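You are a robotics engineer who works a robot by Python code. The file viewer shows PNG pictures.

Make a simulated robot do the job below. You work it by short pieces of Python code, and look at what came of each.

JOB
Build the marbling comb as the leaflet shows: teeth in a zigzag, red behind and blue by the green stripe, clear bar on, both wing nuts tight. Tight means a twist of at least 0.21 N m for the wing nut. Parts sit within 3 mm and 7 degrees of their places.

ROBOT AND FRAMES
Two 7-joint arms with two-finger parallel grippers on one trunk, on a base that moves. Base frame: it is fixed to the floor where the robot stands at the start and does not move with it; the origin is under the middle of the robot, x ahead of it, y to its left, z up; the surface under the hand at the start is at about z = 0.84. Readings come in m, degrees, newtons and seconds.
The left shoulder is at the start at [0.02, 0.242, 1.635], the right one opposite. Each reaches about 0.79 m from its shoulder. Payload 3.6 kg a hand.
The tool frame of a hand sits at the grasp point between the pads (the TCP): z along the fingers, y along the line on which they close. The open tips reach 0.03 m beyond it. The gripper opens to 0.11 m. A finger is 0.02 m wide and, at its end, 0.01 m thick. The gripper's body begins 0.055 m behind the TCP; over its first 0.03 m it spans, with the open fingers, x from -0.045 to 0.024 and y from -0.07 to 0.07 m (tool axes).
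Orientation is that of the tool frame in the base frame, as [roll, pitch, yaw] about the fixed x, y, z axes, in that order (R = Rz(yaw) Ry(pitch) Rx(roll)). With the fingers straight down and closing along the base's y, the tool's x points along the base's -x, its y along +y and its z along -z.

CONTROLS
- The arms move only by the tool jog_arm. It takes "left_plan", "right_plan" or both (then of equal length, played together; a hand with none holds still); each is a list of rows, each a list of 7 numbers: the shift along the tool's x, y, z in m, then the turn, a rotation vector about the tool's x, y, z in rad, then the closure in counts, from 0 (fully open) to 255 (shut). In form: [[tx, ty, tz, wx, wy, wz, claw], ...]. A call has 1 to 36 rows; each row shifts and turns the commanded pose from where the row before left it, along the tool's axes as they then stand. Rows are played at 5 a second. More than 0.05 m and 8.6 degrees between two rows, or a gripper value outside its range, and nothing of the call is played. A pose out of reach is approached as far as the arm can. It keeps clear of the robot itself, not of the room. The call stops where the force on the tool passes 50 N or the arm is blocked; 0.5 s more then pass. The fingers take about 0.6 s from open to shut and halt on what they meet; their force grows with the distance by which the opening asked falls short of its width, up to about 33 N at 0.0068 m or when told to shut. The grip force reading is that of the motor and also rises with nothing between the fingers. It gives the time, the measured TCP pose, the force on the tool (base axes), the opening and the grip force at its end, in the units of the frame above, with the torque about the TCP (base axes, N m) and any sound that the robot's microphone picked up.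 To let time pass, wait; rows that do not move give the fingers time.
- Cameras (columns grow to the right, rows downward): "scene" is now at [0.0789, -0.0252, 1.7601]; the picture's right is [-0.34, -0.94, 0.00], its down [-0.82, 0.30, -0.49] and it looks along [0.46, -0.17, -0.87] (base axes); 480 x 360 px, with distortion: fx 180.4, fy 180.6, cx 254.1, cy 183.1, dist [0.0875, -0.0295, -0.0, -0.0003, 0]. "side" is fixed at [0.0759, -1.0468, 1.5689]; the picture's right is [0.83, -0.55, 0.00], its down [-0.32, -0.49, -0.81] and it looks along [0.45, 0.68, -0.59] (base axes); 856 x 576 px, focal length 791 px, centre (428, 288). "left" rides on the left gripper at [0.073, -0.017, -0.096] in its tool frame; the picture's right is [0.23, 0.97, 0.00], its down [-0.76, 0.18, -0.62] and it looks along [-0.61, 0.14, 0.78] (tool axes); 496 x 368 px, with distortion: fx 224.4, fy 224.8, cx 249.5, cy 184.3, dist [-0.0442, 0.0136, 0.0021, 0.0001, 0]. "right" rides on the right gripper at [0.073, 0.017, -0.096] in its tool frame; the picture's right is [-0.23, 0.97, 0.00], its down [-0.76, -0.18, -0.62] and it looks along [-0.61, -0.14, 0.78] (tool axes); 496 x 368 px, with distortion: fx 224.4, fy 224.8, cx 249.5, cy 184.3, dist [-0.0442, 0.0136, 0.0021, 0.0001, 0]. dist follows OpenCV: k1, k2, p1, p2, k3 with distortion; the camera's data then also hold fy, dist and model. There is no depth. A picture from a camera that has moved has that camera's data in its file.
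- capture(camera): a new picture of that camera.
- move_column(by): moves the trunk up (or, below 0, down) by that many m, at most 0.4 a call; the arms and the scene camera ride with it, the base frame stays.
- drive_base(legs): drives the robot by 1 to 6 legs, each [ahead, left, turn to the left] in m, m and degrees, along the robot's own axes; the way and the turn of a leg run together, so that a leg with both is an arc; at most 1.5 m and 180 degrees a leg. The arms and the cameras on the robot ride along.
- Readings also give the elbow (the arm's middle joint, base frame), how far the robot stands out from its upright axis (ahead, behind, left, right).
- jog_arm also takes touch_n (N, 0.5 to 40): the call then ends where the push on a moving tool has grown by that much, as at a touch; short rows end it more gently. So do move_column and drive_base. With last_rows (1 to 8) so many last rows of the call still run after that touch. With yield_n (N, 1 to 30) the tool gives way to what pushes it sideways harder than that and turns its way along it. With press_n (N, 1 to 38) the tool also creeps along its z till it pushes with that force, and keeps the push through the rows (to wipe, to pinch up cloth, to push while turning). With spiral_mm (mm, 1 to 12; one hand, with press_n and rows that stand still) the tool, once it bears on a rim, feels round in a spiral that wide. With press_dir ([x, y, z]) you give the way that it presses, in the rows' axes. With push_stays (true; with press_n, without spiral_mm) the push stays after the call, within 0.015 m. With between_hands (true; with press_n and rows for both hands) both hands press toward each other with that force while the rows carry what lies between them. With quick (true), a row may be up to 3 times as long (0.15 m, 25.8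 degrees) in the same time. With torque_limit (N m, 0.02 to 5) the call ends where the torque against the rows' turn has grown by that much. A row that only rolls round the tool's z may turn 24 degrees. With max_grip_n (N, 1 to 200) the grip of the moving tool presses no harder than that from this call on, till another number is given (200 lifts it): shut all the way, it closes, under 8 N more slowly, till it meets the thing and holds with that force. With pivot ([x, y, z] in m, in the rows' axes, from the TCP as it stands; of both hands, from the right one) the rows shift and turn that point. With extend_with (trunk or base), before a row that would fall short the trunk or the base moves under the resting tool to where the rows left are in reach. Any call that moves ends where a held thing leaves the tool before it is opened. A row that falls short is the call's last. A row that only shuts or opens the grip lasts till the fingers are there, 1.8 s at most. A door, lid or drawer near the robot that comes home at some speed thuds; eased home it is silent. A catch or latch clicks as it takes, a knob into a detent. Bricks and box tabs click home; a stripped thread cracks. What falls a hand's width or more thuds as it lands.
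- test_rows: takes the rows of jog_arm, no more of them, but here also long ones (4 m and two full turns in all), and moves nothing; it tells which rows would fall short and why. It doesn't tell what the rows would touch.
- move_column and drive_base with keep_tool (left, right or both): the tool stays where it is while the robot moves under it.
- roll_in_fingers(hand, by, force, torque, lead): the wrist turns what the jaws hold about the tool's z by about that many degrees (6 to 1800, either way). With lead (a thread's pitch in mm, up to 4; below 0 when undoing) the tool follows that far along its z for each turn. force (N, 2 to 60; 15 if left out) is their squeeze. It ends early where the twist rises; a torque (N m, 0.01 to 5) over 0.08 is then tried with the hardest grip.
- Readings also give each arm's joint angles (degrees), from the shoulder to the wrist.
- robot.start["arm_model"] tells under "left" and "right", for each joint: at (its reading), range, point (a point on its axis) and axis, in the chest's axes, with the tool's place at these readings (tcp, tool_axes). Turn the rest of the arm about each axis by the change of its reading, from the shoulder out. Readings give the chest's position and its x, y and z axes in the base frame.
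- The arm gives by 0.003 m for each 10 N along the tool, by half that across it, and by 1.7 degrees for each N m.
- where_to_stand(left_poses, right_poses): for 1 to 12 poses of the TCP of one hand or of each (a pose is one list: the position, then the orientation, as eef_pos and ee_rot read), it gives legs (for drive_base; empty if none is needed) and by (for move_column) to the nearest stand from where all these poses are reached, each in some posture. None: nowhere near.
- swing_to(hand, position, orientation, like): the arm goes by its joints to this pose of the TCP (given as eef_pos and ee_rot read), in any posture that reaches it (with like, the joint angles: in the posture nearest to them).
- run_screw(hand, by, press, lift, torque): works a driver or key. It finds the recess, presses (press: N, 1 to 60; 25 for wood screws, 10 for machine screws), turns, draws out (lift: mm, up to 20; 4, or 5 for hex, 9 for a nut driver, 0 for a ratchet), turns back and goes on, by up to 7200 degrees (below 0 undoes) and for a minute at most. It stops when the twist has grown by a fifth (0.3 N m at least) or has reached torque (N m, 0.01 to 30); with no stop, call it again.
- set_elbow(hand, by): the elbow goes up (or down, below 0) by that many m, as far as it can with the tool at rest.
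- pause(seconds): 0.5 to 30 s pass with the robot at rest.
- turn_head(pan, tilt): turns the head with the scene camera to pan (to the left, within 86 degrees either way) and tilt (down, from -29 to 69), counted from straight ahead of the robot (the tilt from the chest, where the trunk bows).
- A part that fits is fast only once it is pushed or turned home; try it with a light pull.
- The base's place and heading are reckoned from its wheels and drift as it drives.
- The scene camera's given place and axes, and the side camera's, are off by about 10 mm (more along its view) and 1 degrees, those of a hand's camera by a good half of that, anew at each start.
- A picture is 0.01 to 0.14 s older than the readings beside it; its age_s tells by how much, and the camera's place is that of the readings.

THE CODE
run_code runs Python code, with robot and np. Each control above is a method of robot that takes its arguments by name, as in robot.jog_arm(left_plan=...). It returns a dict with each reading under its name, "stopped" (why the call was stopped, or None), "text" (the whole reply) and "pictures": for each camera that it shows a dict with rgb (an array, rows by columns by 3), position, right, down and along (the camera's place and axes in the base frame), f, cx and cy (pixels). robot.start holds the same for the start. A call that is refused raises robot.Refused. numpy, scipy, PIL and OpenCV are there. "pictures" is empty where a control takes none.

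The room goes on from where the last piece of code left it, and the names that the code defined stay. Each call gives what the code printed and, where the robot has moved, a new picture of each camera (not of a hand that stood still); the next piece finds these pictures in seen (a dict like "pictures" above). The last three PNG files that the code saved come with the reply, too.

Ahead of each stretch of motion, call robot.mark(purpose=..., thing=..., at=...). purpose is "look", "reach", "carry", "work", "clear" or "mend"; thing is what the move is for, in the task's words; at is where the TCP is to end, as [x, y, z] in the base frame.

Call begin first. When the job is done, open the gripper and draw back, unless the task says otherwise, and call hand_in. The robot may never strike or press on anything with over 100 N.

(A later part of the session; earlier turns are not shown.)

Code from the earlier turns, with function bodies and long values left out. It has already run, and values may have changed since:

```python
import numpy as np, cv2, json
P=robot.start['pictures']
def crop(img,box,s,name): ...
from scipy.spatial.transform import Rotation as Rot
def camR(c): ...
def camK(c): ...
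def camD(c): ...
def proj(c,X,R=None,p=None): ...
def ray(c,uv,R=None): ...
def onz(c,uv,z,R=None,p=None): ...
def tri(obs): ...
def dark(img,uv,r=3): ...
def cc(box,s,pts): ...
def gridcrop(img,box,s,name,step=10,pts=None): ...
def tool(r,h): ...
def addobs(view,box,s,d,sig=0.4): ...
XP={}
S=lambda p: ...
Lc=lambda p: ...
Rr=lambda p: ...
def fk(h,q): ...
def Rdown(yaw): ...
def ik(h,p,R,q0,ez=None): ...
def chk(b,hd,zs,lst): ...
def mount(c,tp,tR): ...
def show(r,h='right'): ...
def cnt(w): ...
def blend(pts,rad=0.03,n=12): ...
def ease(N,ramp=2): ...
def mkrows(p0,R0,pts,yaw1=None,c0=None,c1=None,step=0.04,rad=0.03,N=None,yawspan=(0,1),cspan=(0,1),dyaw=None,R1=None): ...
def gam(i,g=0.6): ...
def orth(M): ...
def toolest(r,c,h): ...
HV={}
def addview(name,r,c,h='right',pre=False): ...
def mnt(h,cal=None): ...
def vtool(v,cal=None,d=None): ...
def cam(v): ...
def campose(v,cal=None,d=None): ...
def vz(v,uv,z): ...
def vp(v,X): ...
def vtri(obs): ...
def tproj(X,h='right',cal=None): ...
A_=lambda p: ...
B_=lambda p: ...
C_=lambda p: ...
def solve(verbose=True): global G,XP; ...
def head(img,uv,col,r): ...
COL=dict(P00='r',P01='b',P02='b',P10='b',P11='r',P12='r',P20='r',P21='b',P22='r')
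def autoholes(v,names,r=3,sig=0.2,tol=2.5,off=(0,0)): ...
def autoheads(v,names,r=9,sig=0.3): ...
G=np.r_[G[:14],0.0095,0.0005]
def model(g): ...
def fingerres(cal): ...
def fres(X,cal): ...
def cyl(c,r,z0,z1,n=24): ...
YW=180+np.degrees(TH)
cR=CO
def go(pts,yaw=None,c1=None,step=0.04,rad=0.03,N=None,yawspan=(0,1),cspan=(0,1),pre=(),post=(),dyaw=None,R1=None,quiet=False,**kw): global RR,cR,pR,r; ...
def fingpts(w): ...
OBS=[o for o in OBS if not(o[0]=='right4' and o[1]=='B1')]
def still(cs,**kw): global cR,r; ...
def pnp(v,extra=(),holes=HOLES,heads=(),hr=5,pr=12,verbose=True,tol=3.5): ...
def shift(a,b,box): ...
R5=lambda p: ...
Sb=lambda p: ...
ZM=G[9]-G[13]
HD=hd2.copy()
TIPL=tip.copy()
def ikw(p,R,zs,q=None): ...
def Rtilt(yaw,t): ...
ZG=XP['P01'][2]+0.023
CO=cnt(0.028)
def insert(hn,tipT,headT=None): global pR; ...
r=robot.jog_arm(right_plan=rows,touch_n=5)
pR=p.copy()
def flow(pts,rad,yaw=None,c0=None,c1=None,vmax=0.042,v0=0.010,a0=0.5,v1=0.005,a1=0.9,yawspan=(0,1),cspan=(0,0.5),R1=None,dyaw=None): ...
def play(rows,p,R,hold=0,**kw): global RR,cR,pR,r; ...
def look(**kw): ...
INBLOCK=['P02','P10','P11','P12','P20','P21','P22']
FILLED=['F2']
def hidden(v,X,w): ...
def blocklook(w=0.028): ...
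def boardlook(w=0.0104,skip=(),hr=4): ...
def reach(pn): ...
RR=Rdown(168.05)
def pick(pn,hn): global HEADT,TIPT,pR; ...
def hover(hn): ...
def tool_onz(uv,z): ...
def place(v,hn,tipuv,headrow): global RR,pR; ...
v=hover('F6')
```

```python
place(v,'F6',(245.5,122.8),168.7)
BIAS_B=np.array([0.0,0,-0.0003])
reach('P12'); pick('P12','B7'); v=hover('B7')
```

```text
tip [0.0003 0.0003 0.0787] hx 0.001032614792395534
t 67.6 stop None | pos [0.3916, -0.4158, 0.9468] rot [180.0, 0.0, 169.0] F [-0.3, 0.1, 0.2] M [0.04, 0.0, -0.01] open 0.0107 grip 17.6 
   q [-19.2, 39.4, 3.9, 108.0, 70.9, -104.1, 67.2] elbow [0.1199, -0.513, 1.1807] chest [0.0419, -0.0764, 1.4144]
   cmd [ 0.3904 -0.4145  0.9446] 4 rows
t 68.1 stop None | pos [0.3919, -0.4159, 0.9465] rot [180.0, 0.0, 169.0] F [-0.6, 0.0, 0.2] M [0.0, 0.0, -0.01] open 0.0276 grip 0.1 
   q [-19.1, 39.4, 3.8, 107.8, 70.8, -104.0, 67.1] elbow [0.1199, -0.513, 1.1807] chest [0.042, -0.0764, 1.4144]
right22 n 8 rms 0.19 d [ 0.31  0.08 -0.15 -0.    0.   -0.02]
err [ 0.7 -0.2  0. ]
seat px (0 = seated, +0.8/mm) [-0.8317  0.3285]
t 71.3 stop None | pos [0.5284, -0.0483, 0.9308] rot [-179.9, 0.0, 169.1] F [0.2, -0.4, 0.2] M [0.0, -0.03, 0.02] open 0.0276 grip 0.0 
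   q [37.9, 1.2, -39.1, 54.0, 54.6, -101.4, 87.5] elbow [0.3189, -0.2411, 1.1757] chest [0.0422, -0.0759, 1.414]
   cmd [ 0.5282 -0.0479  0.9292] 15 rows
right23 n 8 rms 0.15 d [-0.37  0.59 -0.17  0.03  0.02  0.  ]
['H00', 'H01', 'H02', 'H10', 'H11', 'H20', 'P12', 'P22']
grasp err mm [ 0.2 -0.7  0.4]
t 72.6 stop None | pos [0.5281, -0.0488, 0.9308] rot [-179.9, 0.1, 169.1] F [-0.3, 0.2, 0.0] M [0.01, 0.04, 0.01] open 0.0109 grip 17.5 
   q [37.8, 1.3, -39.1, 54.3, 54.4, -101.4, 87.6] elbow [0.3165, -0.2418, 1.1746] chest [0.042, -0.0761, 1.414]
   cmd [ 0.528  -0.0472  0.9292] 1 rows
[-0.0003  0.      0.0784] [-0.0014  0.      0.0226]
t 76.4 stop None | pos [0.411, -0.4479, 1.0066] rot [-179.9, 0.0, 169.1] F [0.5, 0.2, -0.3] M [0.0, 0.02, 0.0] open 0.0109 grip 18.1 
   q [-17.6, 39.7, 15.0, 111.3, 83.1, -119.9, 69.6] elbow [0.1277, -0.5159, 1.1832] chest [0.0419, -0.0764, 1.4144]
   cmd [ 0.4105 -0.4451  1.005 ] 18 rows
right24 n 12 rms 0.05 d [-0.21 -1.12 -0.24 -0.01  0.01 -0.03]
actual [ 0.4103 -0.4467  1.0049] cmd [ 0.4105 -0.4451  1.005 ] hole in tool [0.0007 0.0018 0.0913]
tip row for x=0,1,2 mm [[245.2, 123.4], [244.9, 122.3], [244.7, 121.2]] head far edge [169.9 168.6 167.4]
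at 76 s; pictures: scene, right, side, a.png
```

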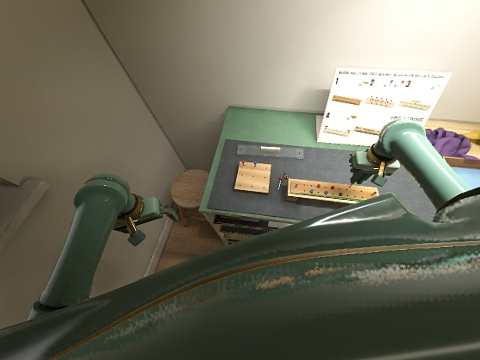

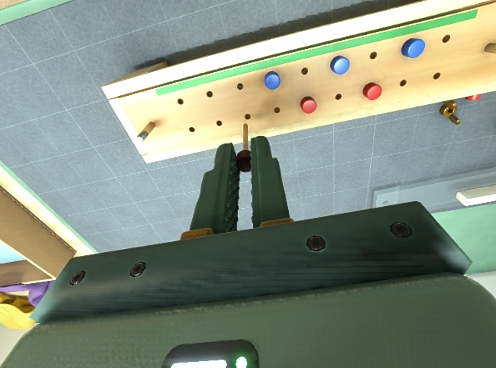

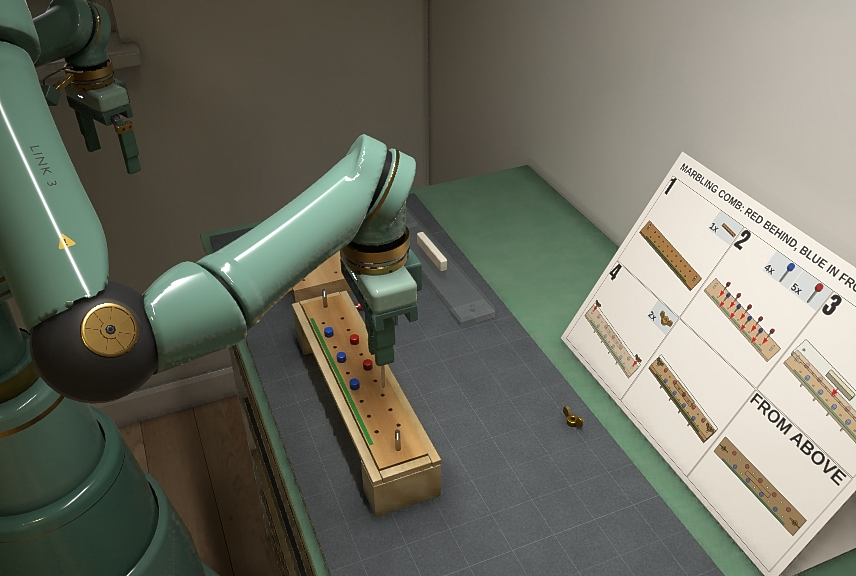

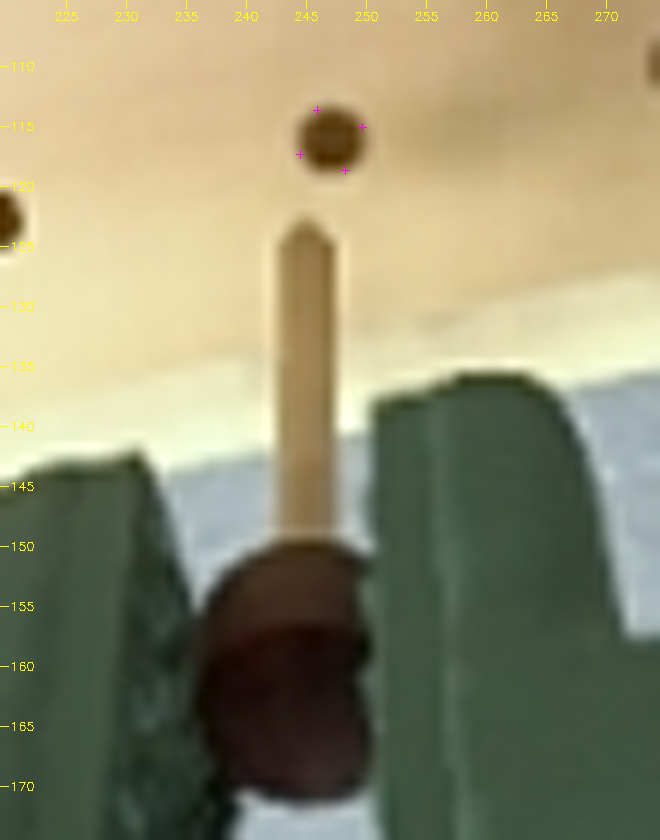

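```python
place(v,'B7',(245.0,122.8),171.6)
reach('P21'); pick('P21','F8'); v=hover('F8')
```

```text
tip [ 0.0006 -0.0001  0.0784] hx -0.0009347113261462172
t 79.2 stop None | pos [0.4091, -0.4444, 0.9469] rot [-179.9, 0.0, 169.0] F [0.0, -0.2, -0.9] M [0.03, -0.02, 0.02] open 0.0109 grip 17.7 
   q [-15.8, 33.7, 11.9, 102.4, 70.7, -109.5, 58.6] elbow [0.1226, -0.4895, 1.1598] chest [0.0421, -0.0764, 1.4144]
   cmd [ 0.4093 -0.4448  0.9446] 4 rows
t 79.8 stop None | pos [0.4094, -0.4443, 0.9467] rot [-179.9, 0.0, 169.0] F [-0.1, -0.3, 0.5] M [0.02, 0.04, 0.01] open 0.0275 grip 0.1 
   q [-15.7, 33.7, 11.9, 102.3, 70.6, -109.4, 58.5] elbow [0.1282, -0.4883, 1.1601] chest [0.042, -0.0763, 1.4144]
right25 n 8 rms 0.17 d [-0.14  0.31 -0.25  0.03 -0.01 -0.05]
err [-0.1  0.1  0.1]
seat px (0 = seated, +0.8/mm) [ 0.3994 -0.2429]
t 83.0 stop None | pos [0.5676, -0.1047, 0.9308] rot [-179.9, 0.0, 169.1] F [0.3, 0.3, -0.4] M [-0.06, -0.01, -0.03] open 0.0275 grip 0.1 
   q [39.0, 4.5, -30.9, 50.2, 52.5, -99.9, 77.0] elbow [0.3323, -0.2597, 1.1831] chest [0.042, -0.0762, 1.4147]
   cmd [ 0.5674 -0.1069  0.9292] 14 rows
right26 n 6 rms 0.31 d [ 0.5   1.07  0.13  0.04 -0.01 -0.01]
['H10', 'H11', 'H12', 'H20', 'P21', 'P22']
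grasp err mm [-0.8 -1.7 -0.1]
t 84.7 stop None | pos [0.5681, -0.1081, 0.9323] rot [-180.0, 0.4, 168.9] F [-0.7, 0.5, 0.8] M [0.01, 0.09, 0.0] open 0.0105 grip 17.3 
   q [38.1, 5.0, -30.7, 52.0, 52.5, -100.4, 77.6] elbow [0.3268, -0.2633, 1.1791] chest [0.0421, -0.0761, 1.4147]
   cmd [ 0.5674 -0.1069  0.9295] 1 rows
[-0.      0.      0.0787] [-0.0006  0.      0.023 ]
t 88.5 stop None | pos [0.3811, -0.4684, 1.0068] rot [-180.0, 0.3, 169.0] F [0.1, 1.1, 0.1] M [0.03, 0.01, -0.02] open 0.0105 grip 18.1 
   q [-23.9, 34.2, 23.6, 114.8, 81.8, -121.7, 64.2] elbow [0.0902, -0.5083, 1.1767] chest [0.0423, -0.0766, 1.4156]
   cmd [ 0.3798 -0.4654  1.005 ] 18 rows
right27 n 9 rms 0.04 d [-1.34 -0.91 -0.28 -0.03  0.01  0.03]
actual [ 0.3787 -0.4672  1.005 ] cmd [ 0.3798 -0.4654  1.005 ] hole in tool [0.0002 0.0019 0.0913]
tip row for x=0,1,2 mm [[245.2, 123.2], [245.0, 122.1], [244.7, 121.0]] head far edge [169.6 168.3 167.1]
at 89 s; pictures: scene, right, side, a.png
```

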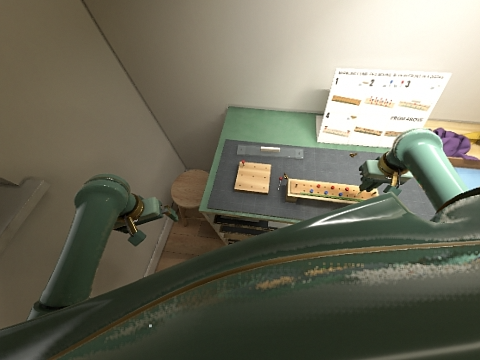

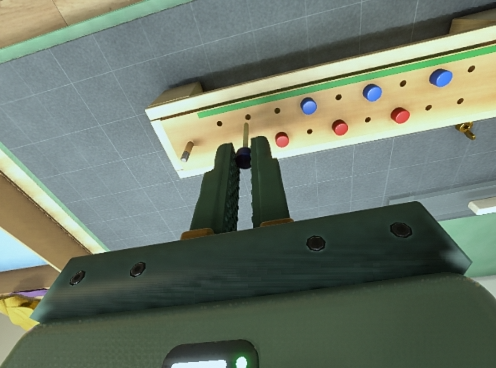

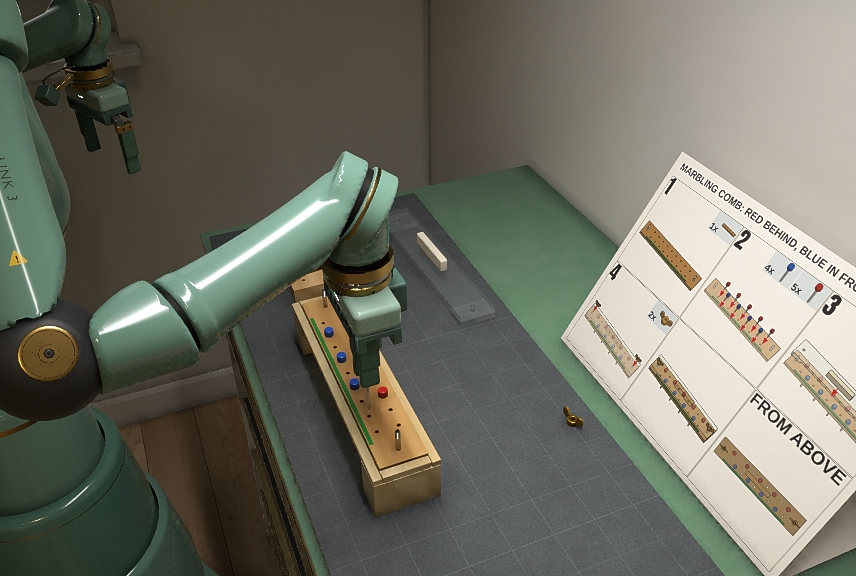

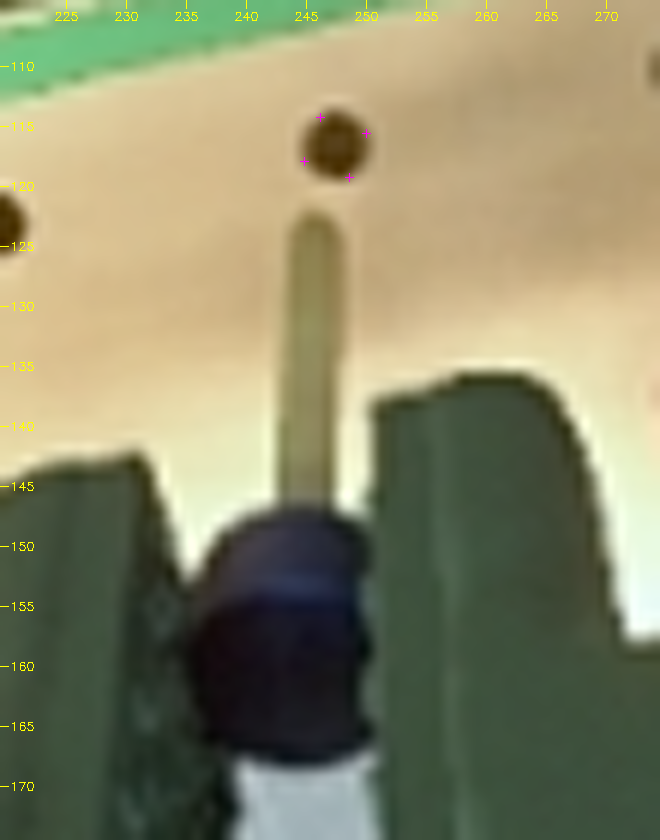

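```python
place(v,'F8',(245.9,122.2),168.7)
BIAS_B=np.array([-0.0005,-0.0008,-0.0003])
reach('P22'); pick('P22','B9'); v=hover('B9')
```

```text
tip [0.0007 0.0008 0.0787] hx 0.0010254578293631082
t 91.4 stop None | pos [0.3808, -0.4655, 0.9457] rot [179.9, 0.0, 169.0] F [-0.8, 0.1, 0.8] M [-0.01, 0.01, -0.05] open 0.0105 grip 17.7 
   q [-21.1, 29.1, 19.8, 105.2, 69.4, -110.7, 52.9] elbow [0.0903, -0.4785, 1.1574] chest [0.0424, -0.0765, 1.4153]
   cmd [ 0.3801 -0.4657  0.9446] 4 rows
t 92.0 stop None | pos [0.3811, -0.4656, 0.9452] rot [179.9, 0.0, 169.0] F [-0.2, -0.9, 0.2] M [0.0, -0.01, -0.01] open 0.0277 grip 0.1 
   q [-21.0, 29.1, 19.7, 105.0, 69.4, -110.6, 52.8] elbow [0.0903, -0.4785, 1.1574] chest [0.0425, -0.0765, 1.4153]
right28 n 5 rms 0.17 d [-0.05 -0.2  -0.32 -0.05  0.    0.05]
err [ 0.4  0.  -0.2]
seat px (0 = seated, +0.8/mm) [-1.0539  0.1314]
t 95.5 stop None | pos [0.5763, -0.0566, 0.9315] rot [179.9, -0.1, 169.0] F [-0.3, 0.3, -0.5] M [0.03, 0.03, 0.0] open 0.0277 grip 0.1 
   q [47.4, -3.8, -32.0, 32.4, 47.6, -90.7, 73.3] elbow [0.3514, -0.2109, 1.2152] chest [0.0429, -0.0763, 1.4151]
   cmd [ 0.5768 -0.0586  0.9292] 16 rows
right29 n 7 rms 0.19 d [-0.06  1.06  0.47  0.05  0.02  0.04]
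['H00', 'H10', 'H11', 'H12', 'H20', 'H21', 'P22']
grasp err mm [ 0.8 -0.8 -0.5]
t 96.7 stop None | pos [0.5761, -0.0587, 0.9301] rot [-179.9, 0.4, 168.5] F [-1.2, -0.8, 1.4] M [0.03, 0.05, 0.01] open 0.0107 grip 17.3 
   q [47.0, -3.6, -32.0, 33.1, 47.3, -90.8, 74.0] elbow [0.3469, -0.2082, 1.2153] chest [0.0429, -0.0763, 1.4151]
   cmd [ 0.5773 -0.0578  0.9295] 1 rows
[-0.      0.      0.0787] [0.0014 0.     0.023 ]
t 101.0 stop None | pos [0.4009, -0.4982, 1.005] rot [-179.9, 0.2, 168.8] F [0.4, -0.1, 0.7] M [-0.03, 0.0, -0.01] open 0.0106 grip 17.9 
   q [-18.5, 33.0, 27.2, 107.7, 81.7, -124.5, 58.0] elbow [0.1136, -0.4948, 1.1674] chest [0.0426, -0.0777, 1.4152]
   cmd [ 0.4001 -0.4961  1.005 ] 20 rows
right30 n 8 rms 0.04 d [-0.4  -0.8  -0.72 -0.02  0.01  0.03]
actual [ 0.3999 -0.4978  1.0041] cmd [ 0.4001 -0.4961  1.005 ] hole in tool [0.001  0.0018 0.0904]
tip row for x=0,1,2 mm [[245.2, 123.2], [245.0, 122.1], [244.7, 121.0]] head far edge [169.6 168.3 167. ]
at 101 s; pictures: scene, right, side, a.png
```

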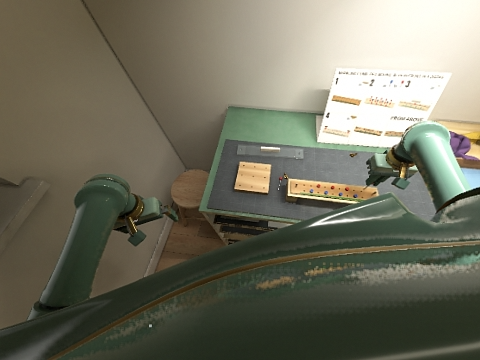

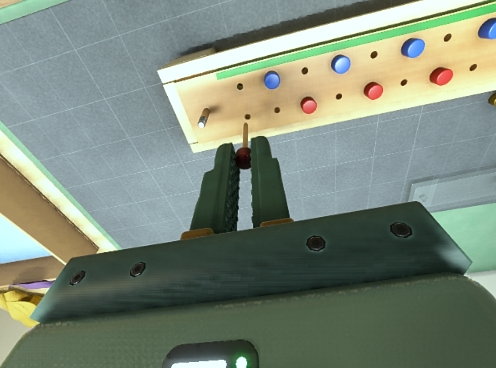

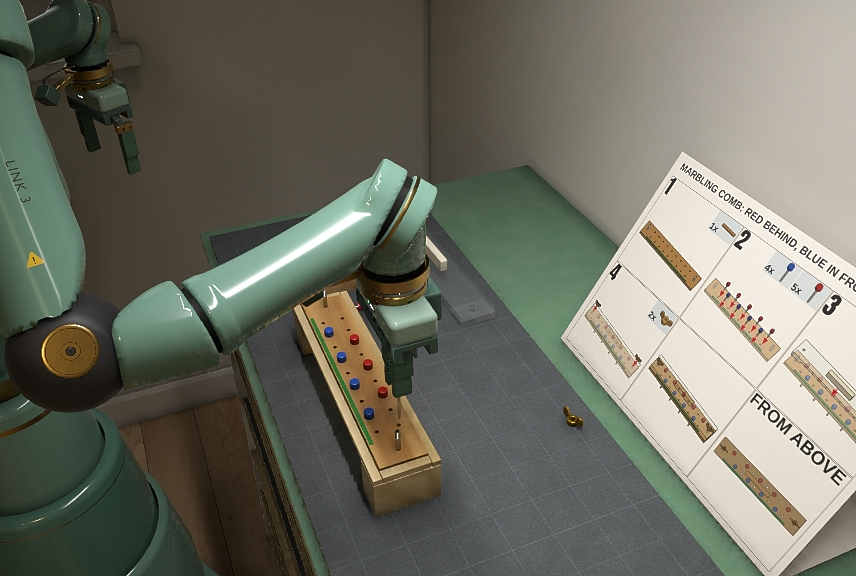

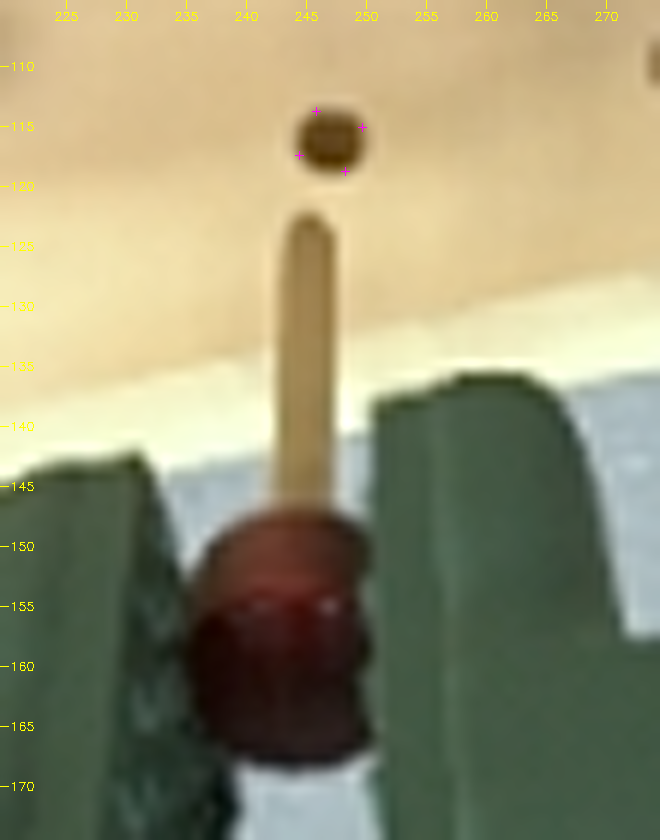

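```python
CO=cnt(0.020)
place(v,'B9',(245.2,122.3),168.9)
for i,(vv,box) in enumerate((('right6',(115,150,175,245)),('right14',(90,100,215,240)),('right17',(90,50,215,200)))):
    gridcrop(gam(cam(vv)['rgb'],0.7),box,9 if i==0 else 7,'abc'[i]+'.png',pts=vp(vv,np.array([HD,TIPL,XP['N1']])))
```

```text
tip [0.0008 0.0002 0.0787] hx 0.0008515977758507907
t 104.0 stop None | pos [0.4017, -0.4966, 0.9459] rot [179.9, -0.1, 168.9] F [-1.8, 1.1, -0.1] M [0.02, 0.04, -0.02] open 0.0106 grip 17.8 
   q [-16.0, 28.6, 24.0, 98.1, 69.5, -112.6, 46.3] elbow [0.1123, -0.4751, 1.1499] chest [0.0412, -0.0761, 1.4145]
   cmd [ 0.4003 -0.4962  0.9446] 4 rows
t 104.8 stop None | pos [0.4015, -0.4965, 0.9457] rot [179.9, 0.5, 168.9] F [-0.2, 0.6, 0.5] M [-0.02, 0.01, 0.01] open 0.0197 grip 0.1 
   q [-16.3, 28.4, 24.2, 98.4, 69.1, -111.9, 46.0] elbow [0.1134, -0.4742, 1.149] chest [0.0413, -0.0761, 1.4145]
right31 n 5 rms 0.24 d [-0.11 -0.04 -0.24  0.01 -0.   -0.1 ]
err [ 0.4 -0.1  0.1]
seat px (0 = seated, +0.8/mm) [-0.5733  1.1555]
at 105 s; pictures: scene, right, side, a.png, b.png, c.png
```

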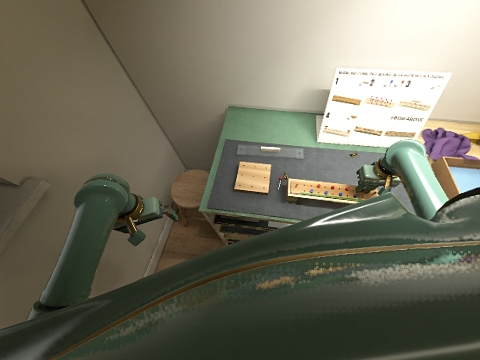

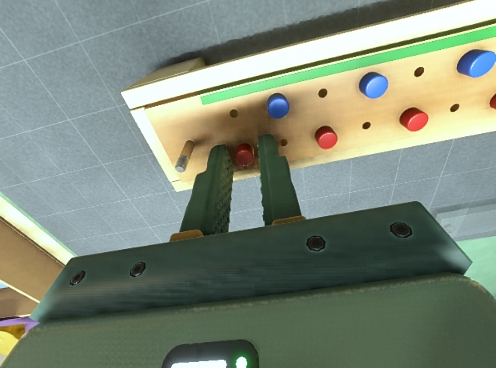

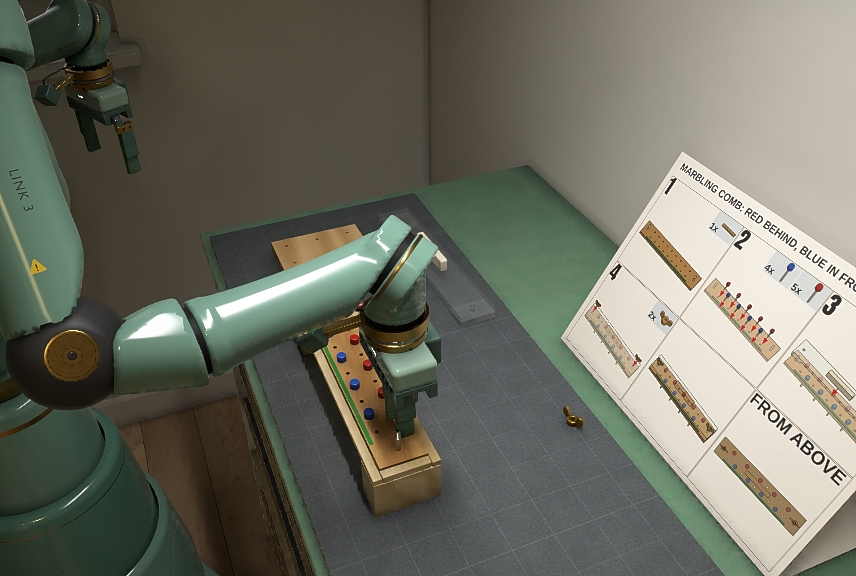

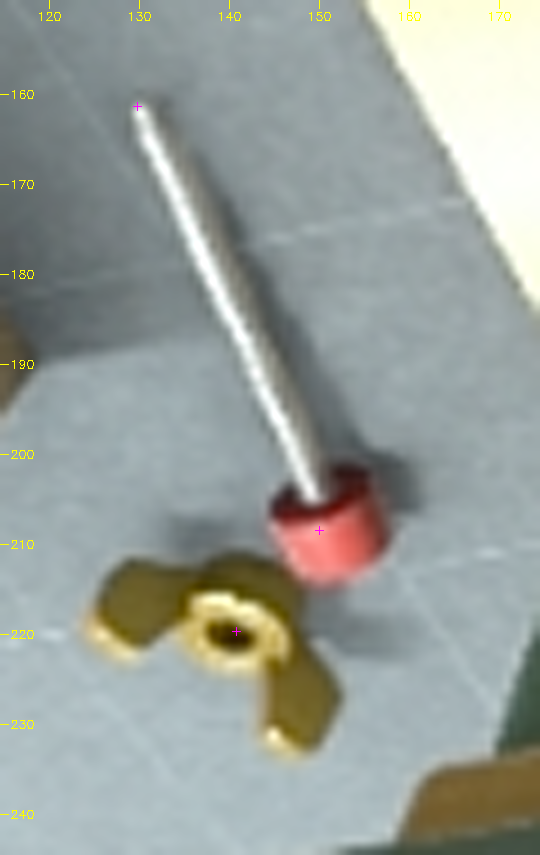

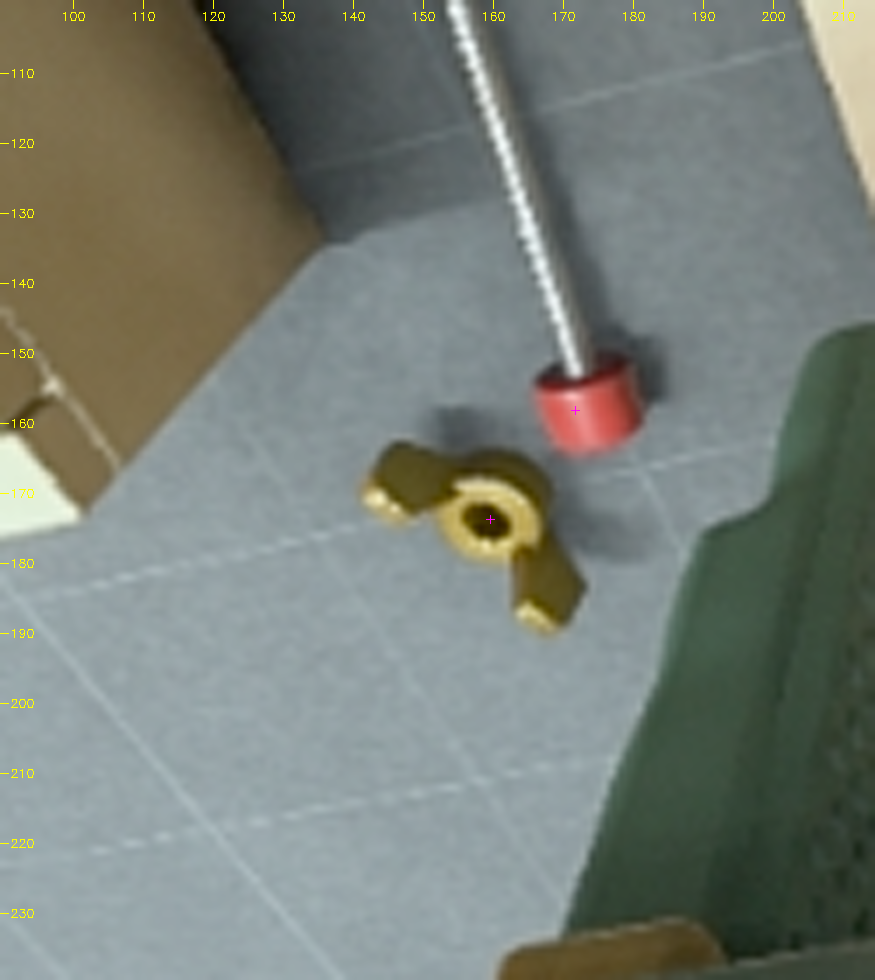

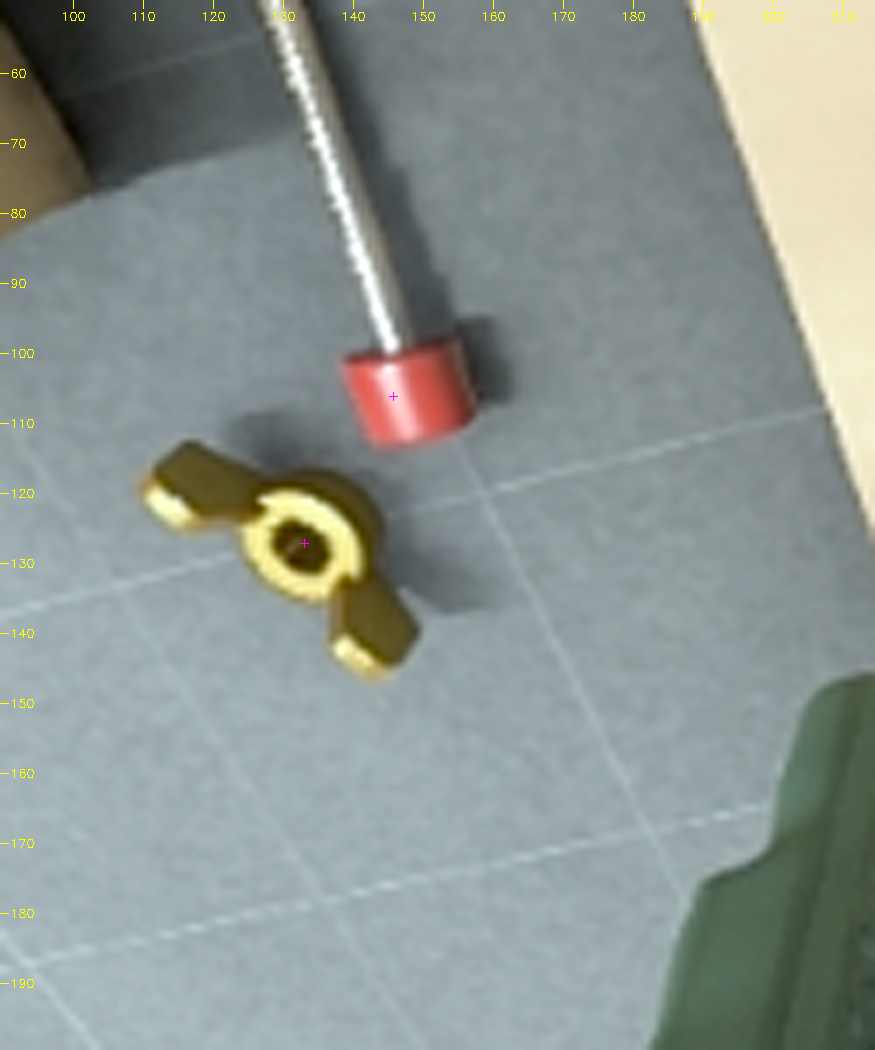

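```python
a_=lambda p:cc((115,150),9,[p])[0]; b_=lambda p:cc((90,100),7,[p])[0]; c_=lambda p:cc((90,50),7,[p])[0]
ob=[(vv,head(cam(vv)['rgb'],vp(vv,HD)[0],'r',14)) for vv in ('right5','right6','right14','right17','right7')]
HD,e=vtri(ob); print('head',HD,e)
print('tip',vtri([('right6',a_((137,103))),('right5',R5((429,358)))]))
print('hub top',vtri([('right6',a_((233,634))),('right14',b_((488,521))),('right17',c_((301,545))),('side0',cc((260,200),8,[(913,885)])[0])]))
W1=vtri([('right6',a_((126,656))),('right14',b_((398,520))),('right17',c_((186,526))),]);W1o=vtri([('right6',a_((87,624))),('right14',b_((365,490))),('right17',c_((143,488)))]);W1l=vtri([('right6',a_((128,560))),('right14',b_((397,442))),('right17',c_((188,441)))])
W2=vtri([('right6',a_((266,735))),('right14',b_((517,612))),('right17',c_((333,646)))]);W2o=vtri([('right6',a_((305,755))),('right14',b_((555,632))),('right17',c_((382,678)))]);W2l=vtri([('right6',a_((342,695))),('right14',b_((586,587))),('right17',c_((420,629)))])
for n,w in dict(W1=W1,W1o=W1o,W1l=W1l,W2=W2,W2o=W2o,W2l=W2l).items(): print(n,w)
for vv in ('right5','right6','right7'): print(vz(vv,{'right5':R5((429,358)),'right6':a_((137,103)),'right7':vp('right7',TIPL)[0]}[vv],ZM+0.001))
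```

```text
head [ 0.5095 -0.2173  0.8569] [array([ 1.14, -0.11]), array([ 0.07, -0.2 ]), array([-0.59,  0.2 ]), array([-0.56,  0.15]), array([-0.74,  0.03])]
tip (array([ 0.4558, -0.1996,  0.8523]), [array([0.08, 0.11]), array([-0.04, -0.09])])
hub top (array([ 0.5183, -0.2396,  0.8579]), [array([0.12, 0.08]), array([0.01, 0.2 ]), array([0.04, 0.23]), array([-0.28,  0.2 ])])
W1 (array([ 0.5091, -0.2429,  0.8675]), [array([ 0.27, -0.15]), array([-0.06,  0.27]), array([-0.32, -0.19])])
W1o (array([ 0.504, -0.245,  0.866]), [array([ 0.34, -0.06]), array([-0.29,  0.16]), array([-0.12, -0.16])])
W1l (array([ 0.5031, -0.2427,  0.8574]), [array([0.09, 0.01]), array([-0.09, -0.01]), array([-0.02, -0.02])])
W2 (array([ 0.5278, -0.2387,  0.8668]), [array([-0.03,  0.01]), array([ 0.05, -0.03]), array([-0.02,  0.03])])
W2o (array([ 0.5334, -0.2371,  0.8661]), [array([ 0.4 , -0.14]), array([-0.07,  0.25]), array([-0.47, -0.18])])
W2l (array([ 0.5324, -0.2337,  0.8587]), [array([0.28, 0.04]), array([-0.1 , -0.09]), array([-0.26,  0.01])])
[[ 0.456  -0.1996  0.8521]]
[[ 0.4557 -0.1997  0.8521]]
[[ 0.4561 -0.1994  0.8521]]
at 105 s; pictures: none, as the robot has not moved
```

```python
HD=np.array([0.5094,-0.2174,0.857]); TIPL=np.array([0.4559,-0.1996,0.8521]); dpin=(TIPL-HD)/np.linalg.norm(TIPL-HD)
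ypin=np.degrees(np.arctan2(dpin[1],dpin[0])); AL=35
RG=Rtilt(ypin,AL); HT=np.array([-0.0055,0,0.0268]); pG=HD-RG@HT; dT=RG.T@dpin; print(ypin,pG,dT,np.degrees(np.arctan2(dT[0],dT[2])))
print('lowest corner above mat',(pG+RG@[-0.01,0,0.03])[2]-ZM)
for zs in (1.36,1.335,1.31):
    q,e,el=ikw(pG,RG,zs); print(zs,'pick',q,e,el)
    for dy in (-20,-10,0):
        for hz in (0.062,0.016):
            R=Rtilt(YW+dy,-50); p=XP['B1']+[0,0,hz]-R@HT
            print('    ',dy,hz,*ikw(p,R,zs,np.array([12,55,-60,135,25,-115,135.])))
hov=pG+[0,0,0.115]
rows,p_,R_=flow([np.r_[pR[:2],1.01],hov],[0.04],R1=RG,c0=CO,c1=CO,v0=0.012,a0=0.9,yawspan=(0.2,1))
print(len(rows),robot.test_rows(right_plan=rows)['text'])
```

```text
161.59718565464698 [ 0.5197 -0.2208  0.8821] [0.7664 0.     0.6423] 50.03319019452764
lowest corner above mat 0.0007334687333839796
1.36 pick [  44.    6.    9.   27.   59. -131.   70.] 0.0 [ 0.36 -0.28  1.16]
     -20 0.062 [   3.   41.  -50.  127.   27. -133.  145.] 0.0 [ 0.2  -0.48  1.11]
     -20 0.016 [   6.   41.  -56.  119.   22. -124.  148.] 0.0 [ 0.21 -0.48  1.11]
     -10 0.062 [   7.   51.  -59.  130.   23. -121.  142.] 0.0 [ 0.22 -0.51  1.15]
     -10 0.016 [   8.   49.  -64.  122.   17. -113.  143.] 0.0 [ 0.22 -0.5   1.14]
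     0 0.062 [  10.   58.  -65.  133.   16. -108.  135.] 0.0 [ 0.23 -0.54  1.18]
     0 0.016 [  10.   55.  -69.  124.   10. -101.  136.] 0.0 [ 0.23 -0.53  1.17]
1.335 pick [  40.    3.   16.   40.   65. -148.   82.] 0.0 [ 0.34 -0.27  1.12]
     -20 0.062 [   2.   40.  -45.  131.   30. -138.  143.] 0.0 [ 0.2  -0.47  1.08]
     -20 0.016 [   4.   42.  -53.  123.   25. -129.  147.] 0.0 [ 0.21 -0.48  1.09]
     -10 0.062 [   7.   51.  -55.  135.   28. -126.  141.] 0.0 [ 0.22 -0.51  1.12]
     -10 0.016 [   8.   50.  -61.  126.   20. -118.  142.] 0.0 [ 0.22 -0.51  1.12]
     0 0.062 [  10.   60.  -62.  137.   21. -112.  135.] 0.0 [ 0.23 -0.54  1.16]
     0 0.016 [  10.   57.  -67.  129.   13. -105.  136.] 0.0 [ 0.23 -0.53  1.15]
1.31 pick [  38.   12.   -7.   48.  100. -156.  101.] 0.0 [ 0.34 -0.31  1.09]
     -20 0.062 [   0.   37.  -40.  135.   32. -143.  140.] 0.0 [ 0.19 -0.47  1.05]
     -20 0.016 [   3.   41.  -49.  128.   28. -134.  145.] 0.0 [ 0.2  -0.48  1.06]
     -10 0.062 [   6.   51.  -51.  139.   32. -132.  141.] 0.0 [ 0.22 -0.51  1.1 ]
     -10 0.016 [   7.   51.  -58.  131.   24. -122.  141.] 0.0 [ 0.22 -0.51  1.1 ]
     0 0.062 [  11.   61.  -59.  141.   26. -116.  135.] 0.0 [ 0.24 -0.54  1.14]
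     0 0.016 [  10.   59.  -64.  133.   17. -108.  135.] 0.0 [ 0.23 -0.54  1.13]
11 every row is in reach
at 105 s; pictures: scene, side
```

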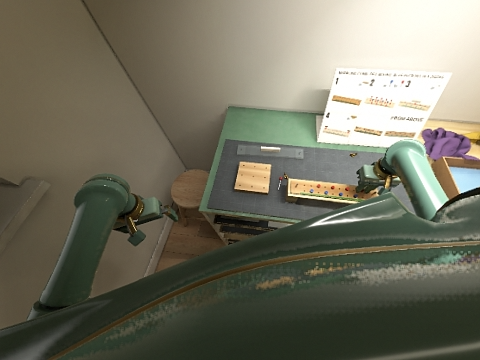

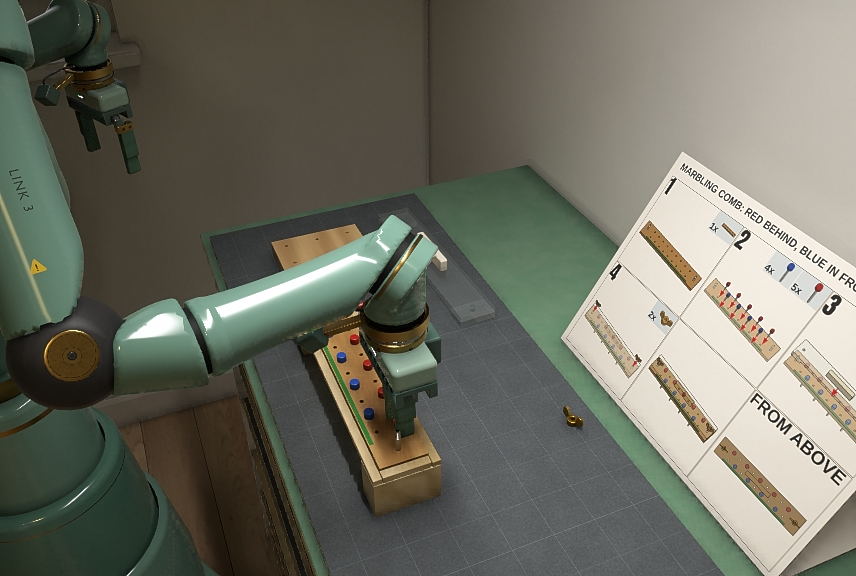

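```python
hov=pG+[0,0,0.10]; CO=cnt(0.0195)
robot.mark(purpose='mend',thing='fallen red tooth',at=(pG+[0,0,0.03]).tolist())
play(*flow([np.r_[pR[:2],1.01],hov],[0.04],R1=RG,c0=cR,c1=cR,v0=0.012,a0=0.9,yawspan=(0.2,1)))
r=robot.move_column(by=-0.07); show(r); pR=pR+[0,0,-0.07]
```

```text
t 107.5 stop None | pos [0.5196, -0.22, 0.9843] rot [-179.6, -35.1, 161.8] F [0.5, 0.5, 0.2] M [-0.01, 0.0, 0.01] open 0.0197 grip 0.0 
   q [41.5, 19.6, -27.3, 48.2, 108.8, -141.0, 95.9] elbow [0.352, -0.3369, 1.2033] chest [0.0414, -0.0761, 1.4146]
   cmd [ 0.5197 -0.2208  0.9821] 11 rows
t 108.9 stop None | pos [0.5197, -0.2197, 0.9145] rot [-179.7, -35.0, 161.8] F [0.2, 0.1, -0.2] M [0.0, 0.0, 0.0] open 0.0197 grip 0.0 
   q [46.9, 28.1, -49.4, 52.7, 120.5, -126.5, 92.2] elbow [0.3713, -0.3713, 1.1504] chest [0.0502, -0.0756, 1.3447]
at 109 s; pictures: scene, right, left, side
```

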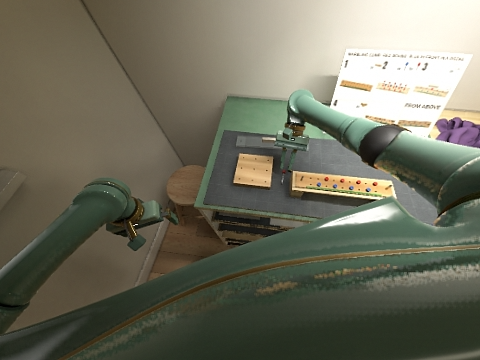

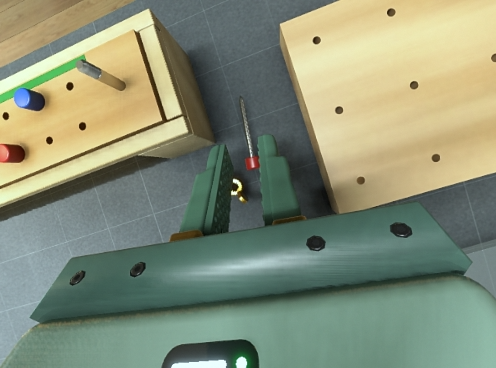

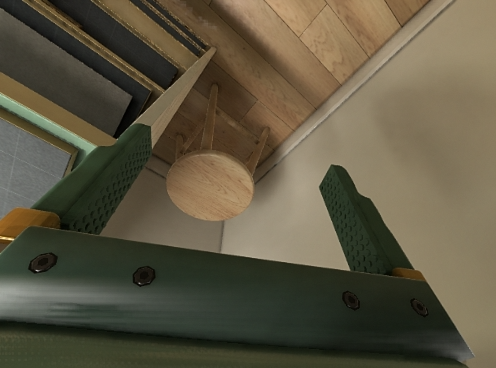

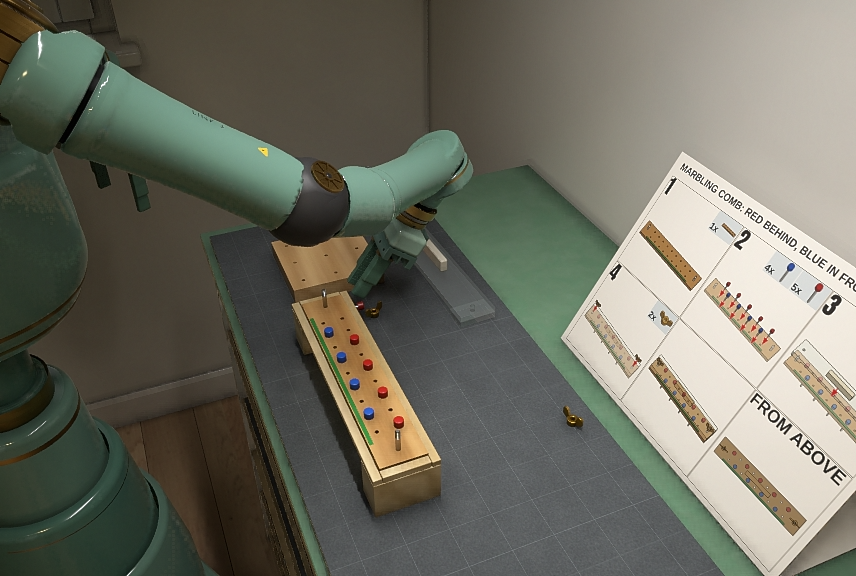

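```python
v=look(); VT=v
ob,e=pnp(v,holes=['H00','H01','H10','H11','H20','H21','F1','F3','B1','B2'],hr=6,tol=5); print([n for n,_ in ob],e.round(2).T)
for vv in ['right5','right7','right8','right12','right13','right15','right18','right21','right24','right27','right30',VT]:
    for n,u in HV[vv].get('ob',[]):
        if n[0] in 'FBH': OBS.append((vv,n,u,0.2))
import time; t0=time.time()
for vv in ['right5','right7','right8','right12','right13','right15','right18','right21','right24','right27','right30',VT]: pass
solve(); print(time.time()-t0)
```

```text
right32 n 9 rms 0.15 d [-0.16  0.34  0.47  0.07 -0.03 -0.14]
['H00', 'H01', 'H10', 'H11', 'H20', 'H21', 'F1', 'B1', 'B2'] [[-0.27  0.03 -0.15 -0.01  0.03  0.14 -0.01  0.13  0.  ]
 [ 0.02 -0.3   0.36  0.08 -0.07  0.11 -0.11 -0.07  0.04]]
side0 50 rms 0.18  []
right0 40 rms 0.19 [ 0.07  0.12  0.38  0.03 -0.05 -0.04] []
left0 27 rms 0.19 [-0.08 -0.11 -0.13 -0.03  0.02  0.03] []
scene0 13 rms 0.19  []
right3 18 rms 0.14 [ 0.04 -0.32  0.16  0.01  0.03 -0.01] []
right1 25 rms 0.14 [ 0.52  0.2   0.19 -0.05 -0.03  0.02] []
right2 27 rms 0.12 [ 0.16 -0.12 -0.1  -0.01 -0.02 -0.02] []
left1 6 rms 0.21 [ 0.11  0.06  0.13  0.   -0.01  0.02] []
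left2 6 rms 0.29 [-0.13  0.11 -0.09  0.03  0.   -0.04] []
right4 8 rms 0.13 [ 0.13 -0.4   0.61 -0.05  0.04 -0.01] []
right5 18 rms 0.04 [-0.14 -0.71 -0.08  0.03 -0.01 -0.03] []
right7 15 rms 0.06 [ 1.05 -0.65 -0.3   0.   -0.03 -0.  ] []
right8 10 rms 0.04 [-0.4   0.86 -0.88  0.01  0.01  0.02] []
right12 16 rms 0.06 [-0.93  0.72 -0.02 -0.02  0.04  0.1 ] []
right13 14 rms 0.14 [ 0.04  0.14  0.27  0.05 -0.    0.04] [('F3', array([-0.7, -0.2]))]
right15 13 rms 0.06 [-0.4   0.69 -0.07 -0.    0.02  0.04] []
right18 14 rms 0.04 [ 0.37  0.19 -0.45  0.01 -0.01  0.  ] []
right21 11 rms 0.05 [-0.1   0.52 -0.29  0.03  0.   -0.05] []
right24 12 rms 0.05 [ 0.32 -0.82  0.11 -0.02 -0.   -0.05] []
right27 9 rms 0.04 [-0.66 -0.62  0.03 -0.02  0.02  0.03] []
right30 8 rms 0.05 [ 0.2  -0.41 -0.37 -0.03 -0.    0.01] []
right32 9 rms 0.11 [-0.18  0.48  0.96  0.02  0.01 -0.08] []
finger [0.]
G [ 0.4079 -0.3911  0.9143 -0.1997  0.026   0.0259  0.137   0.518  -0.0972  0.8767 -0.1987  0.0499  0.0697  0.0247  0.0097  0.0009] 
sd [0.0003 0.0002 0.0005 0.0012 0.     0.     0.0005 0.0004 0.0003 0.0006 0.0016 0.0001 0.0002 0.0007 0.0001 0.0002]
side [ 0.0008 -0.0059  0.0158 -0.0112  0.0008  0.0121] [0.0018 0.0019 0.0023 0.0018 0.0017 0.0021]
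scene [-0.0035  0.0029  0.0018 -0.0103 -0.0118 -0.0095] [0.0063 0.0063 0.0062 0.0066 0.0064 0.0063]
left [ 0.0036 -0.0043  0.0064  0.0054  0.0039 -0.0042] [0.0016 0.0018 0.0017 0.0036 0.0035 0.0027]
right [ 0.0025  0.0017 -0.0029  0.0065  0.0032  0.0086] [0.0001 0.0002 0.0005 0.0011 0.0009 0.001 ]
odo [-0.0007  0.0008  0.0015] mount [ 0.0729  0.0195 -0.0994]
J0 [ 0.4024 -0.2204  0.9093] 
J1 [ 0.479  -0.2356  0.9088] 
J2 [ 0.3381 -0.5453  0.9092] 
J3 [ 0.4127 -0.5615  0.9102] 
M2 [0.7615 0.0274 0.8489] 
N1 [ 0.5181 -0.2392  0.8582] 
N2 [ 0.6104 -0.5599  0.8551] 
P00 [ 0.4597 -0.1348  0.9072] [ 0.5  1.4 30.5]
P01 [ 0.4684 -0.0885  0.9072] [-0.6 -1.1 30.6]
P02 [ 0.4778 -0.0377  0.9073] [-1.1  0.6 30.6]
P10 [ 0.5081 -0.1452  0.9073] [ 0.   0.9 30.6]
P11 [ 0.5178 -0.0958  0.9072] [-0.2  1.4 30.5]
P12 [ 0.529  -0.0484  0.9072] [ 1.1 -0.2 30.6]
P20 [ 0.5566 -0.1573  0.9072] [-0.5 -1.3 30.6]
P21 [ 0.5673 -0.109   0.9073] [ 0.3 -2.  30.6]
P22 [ 0.5755 -0.058   0.9072] [-1.2  0.1 30.6]
4.2320709228515625
at 109 s; pictures: none, as the robot has not moved
```

```python
ZM=G[9]-G[13]; ZB=G[2]
for vv in ('right6','right14','right17'): 
    X=np.array([XP[n] for n,_ in HV[vv]['ob']]); 
    pnp(vv,extra=HV[vv]['ob'],holes=[],verbose=False)
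ob=[(vv,head(cam(vv)['rgb'],vp(vv,HD)[0],'r',14)) for vv in ('right5','right6','right14','right17','right7',VT)]
H2,e=vtri(ob); print('head',H2,e,'mat',ZM)
p,R=vtool(VT); print(p,pR,Rot.from_matrix(R).as_euler('xyz',degrees=True))
HD=vz(VT,ob[-1][1],H2[2])[0]; print(HD)
TIPL=vtri([('right6',a_((137,103))),('right5',R5((429,358)))])[0]; dpin=(TIPL-HD)/np.linalg.norm(TIPL-HD); print(TIPL,np.degrees(np.arctan2(dpin[1],dpin[0])))
pG=HD-R@HT; print(pG,'corner above mat',(pG+R@[-0.01,0,0.03])[2]-ZM)
gridcrop(gam(cam(VT)['rgb'],0.7),(205,85,290,215),8,'a.png',pts=vp(VT,np.array([HD,TIPL,XP['N1']])))
pR=p.copy()
robot.mark(purpose='mend',thing='fallen red tooth',at=pG.tolist())
rows,p_,R_=mkrows(pR,RR,[pG+[0,0,0.015],pG],None,cR,N=4,rad=0.008)
play(rows,p_,R_,touch_n=3)
```

```text
head [ 0.5092 -0.217   0.858 ] [array([ 1.28, -0.28]), array([-0.18, -0.16]), array([-0.74,  0.1 ]), array([-0.79,  0.02]), array([-0.48, -0.15]), array([0.14, 0.89])] mat 0.851961710564896
[ 0.5195 -0.2201  0.9134] [ 0.5197 -0.2208  0.9121] [-179.6755  -34.9474  161.7423]
[ 0.5085 -0.2167  0.858 ]
[ 0.456  -0.1997  0.8528] 162.00528941795378
[ 0.5188 -0.22    0.8831] corner above mat 0.000860139707658969
t 110.6 stop None | pos [0.5187, -0.2199, 0.884] rot [-179.7, -35.0, 161.8] F [-0.2, 0.4, 0.8] M [0.0, 0.0, -0.03] open 0.0197 grip 0.0 
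   q [46.7, 24.1, -48.6, 43.7, 114.2, -121.8, 83.8] elbow [0.3714, -0.3498, 1.1453] chest [0.0511, -0.0737, 1.3446]
   cmd [ 0.5188 -0.22    0.8831] 4 rows
at 111 s; pictures: scene, right, side, a.png
```

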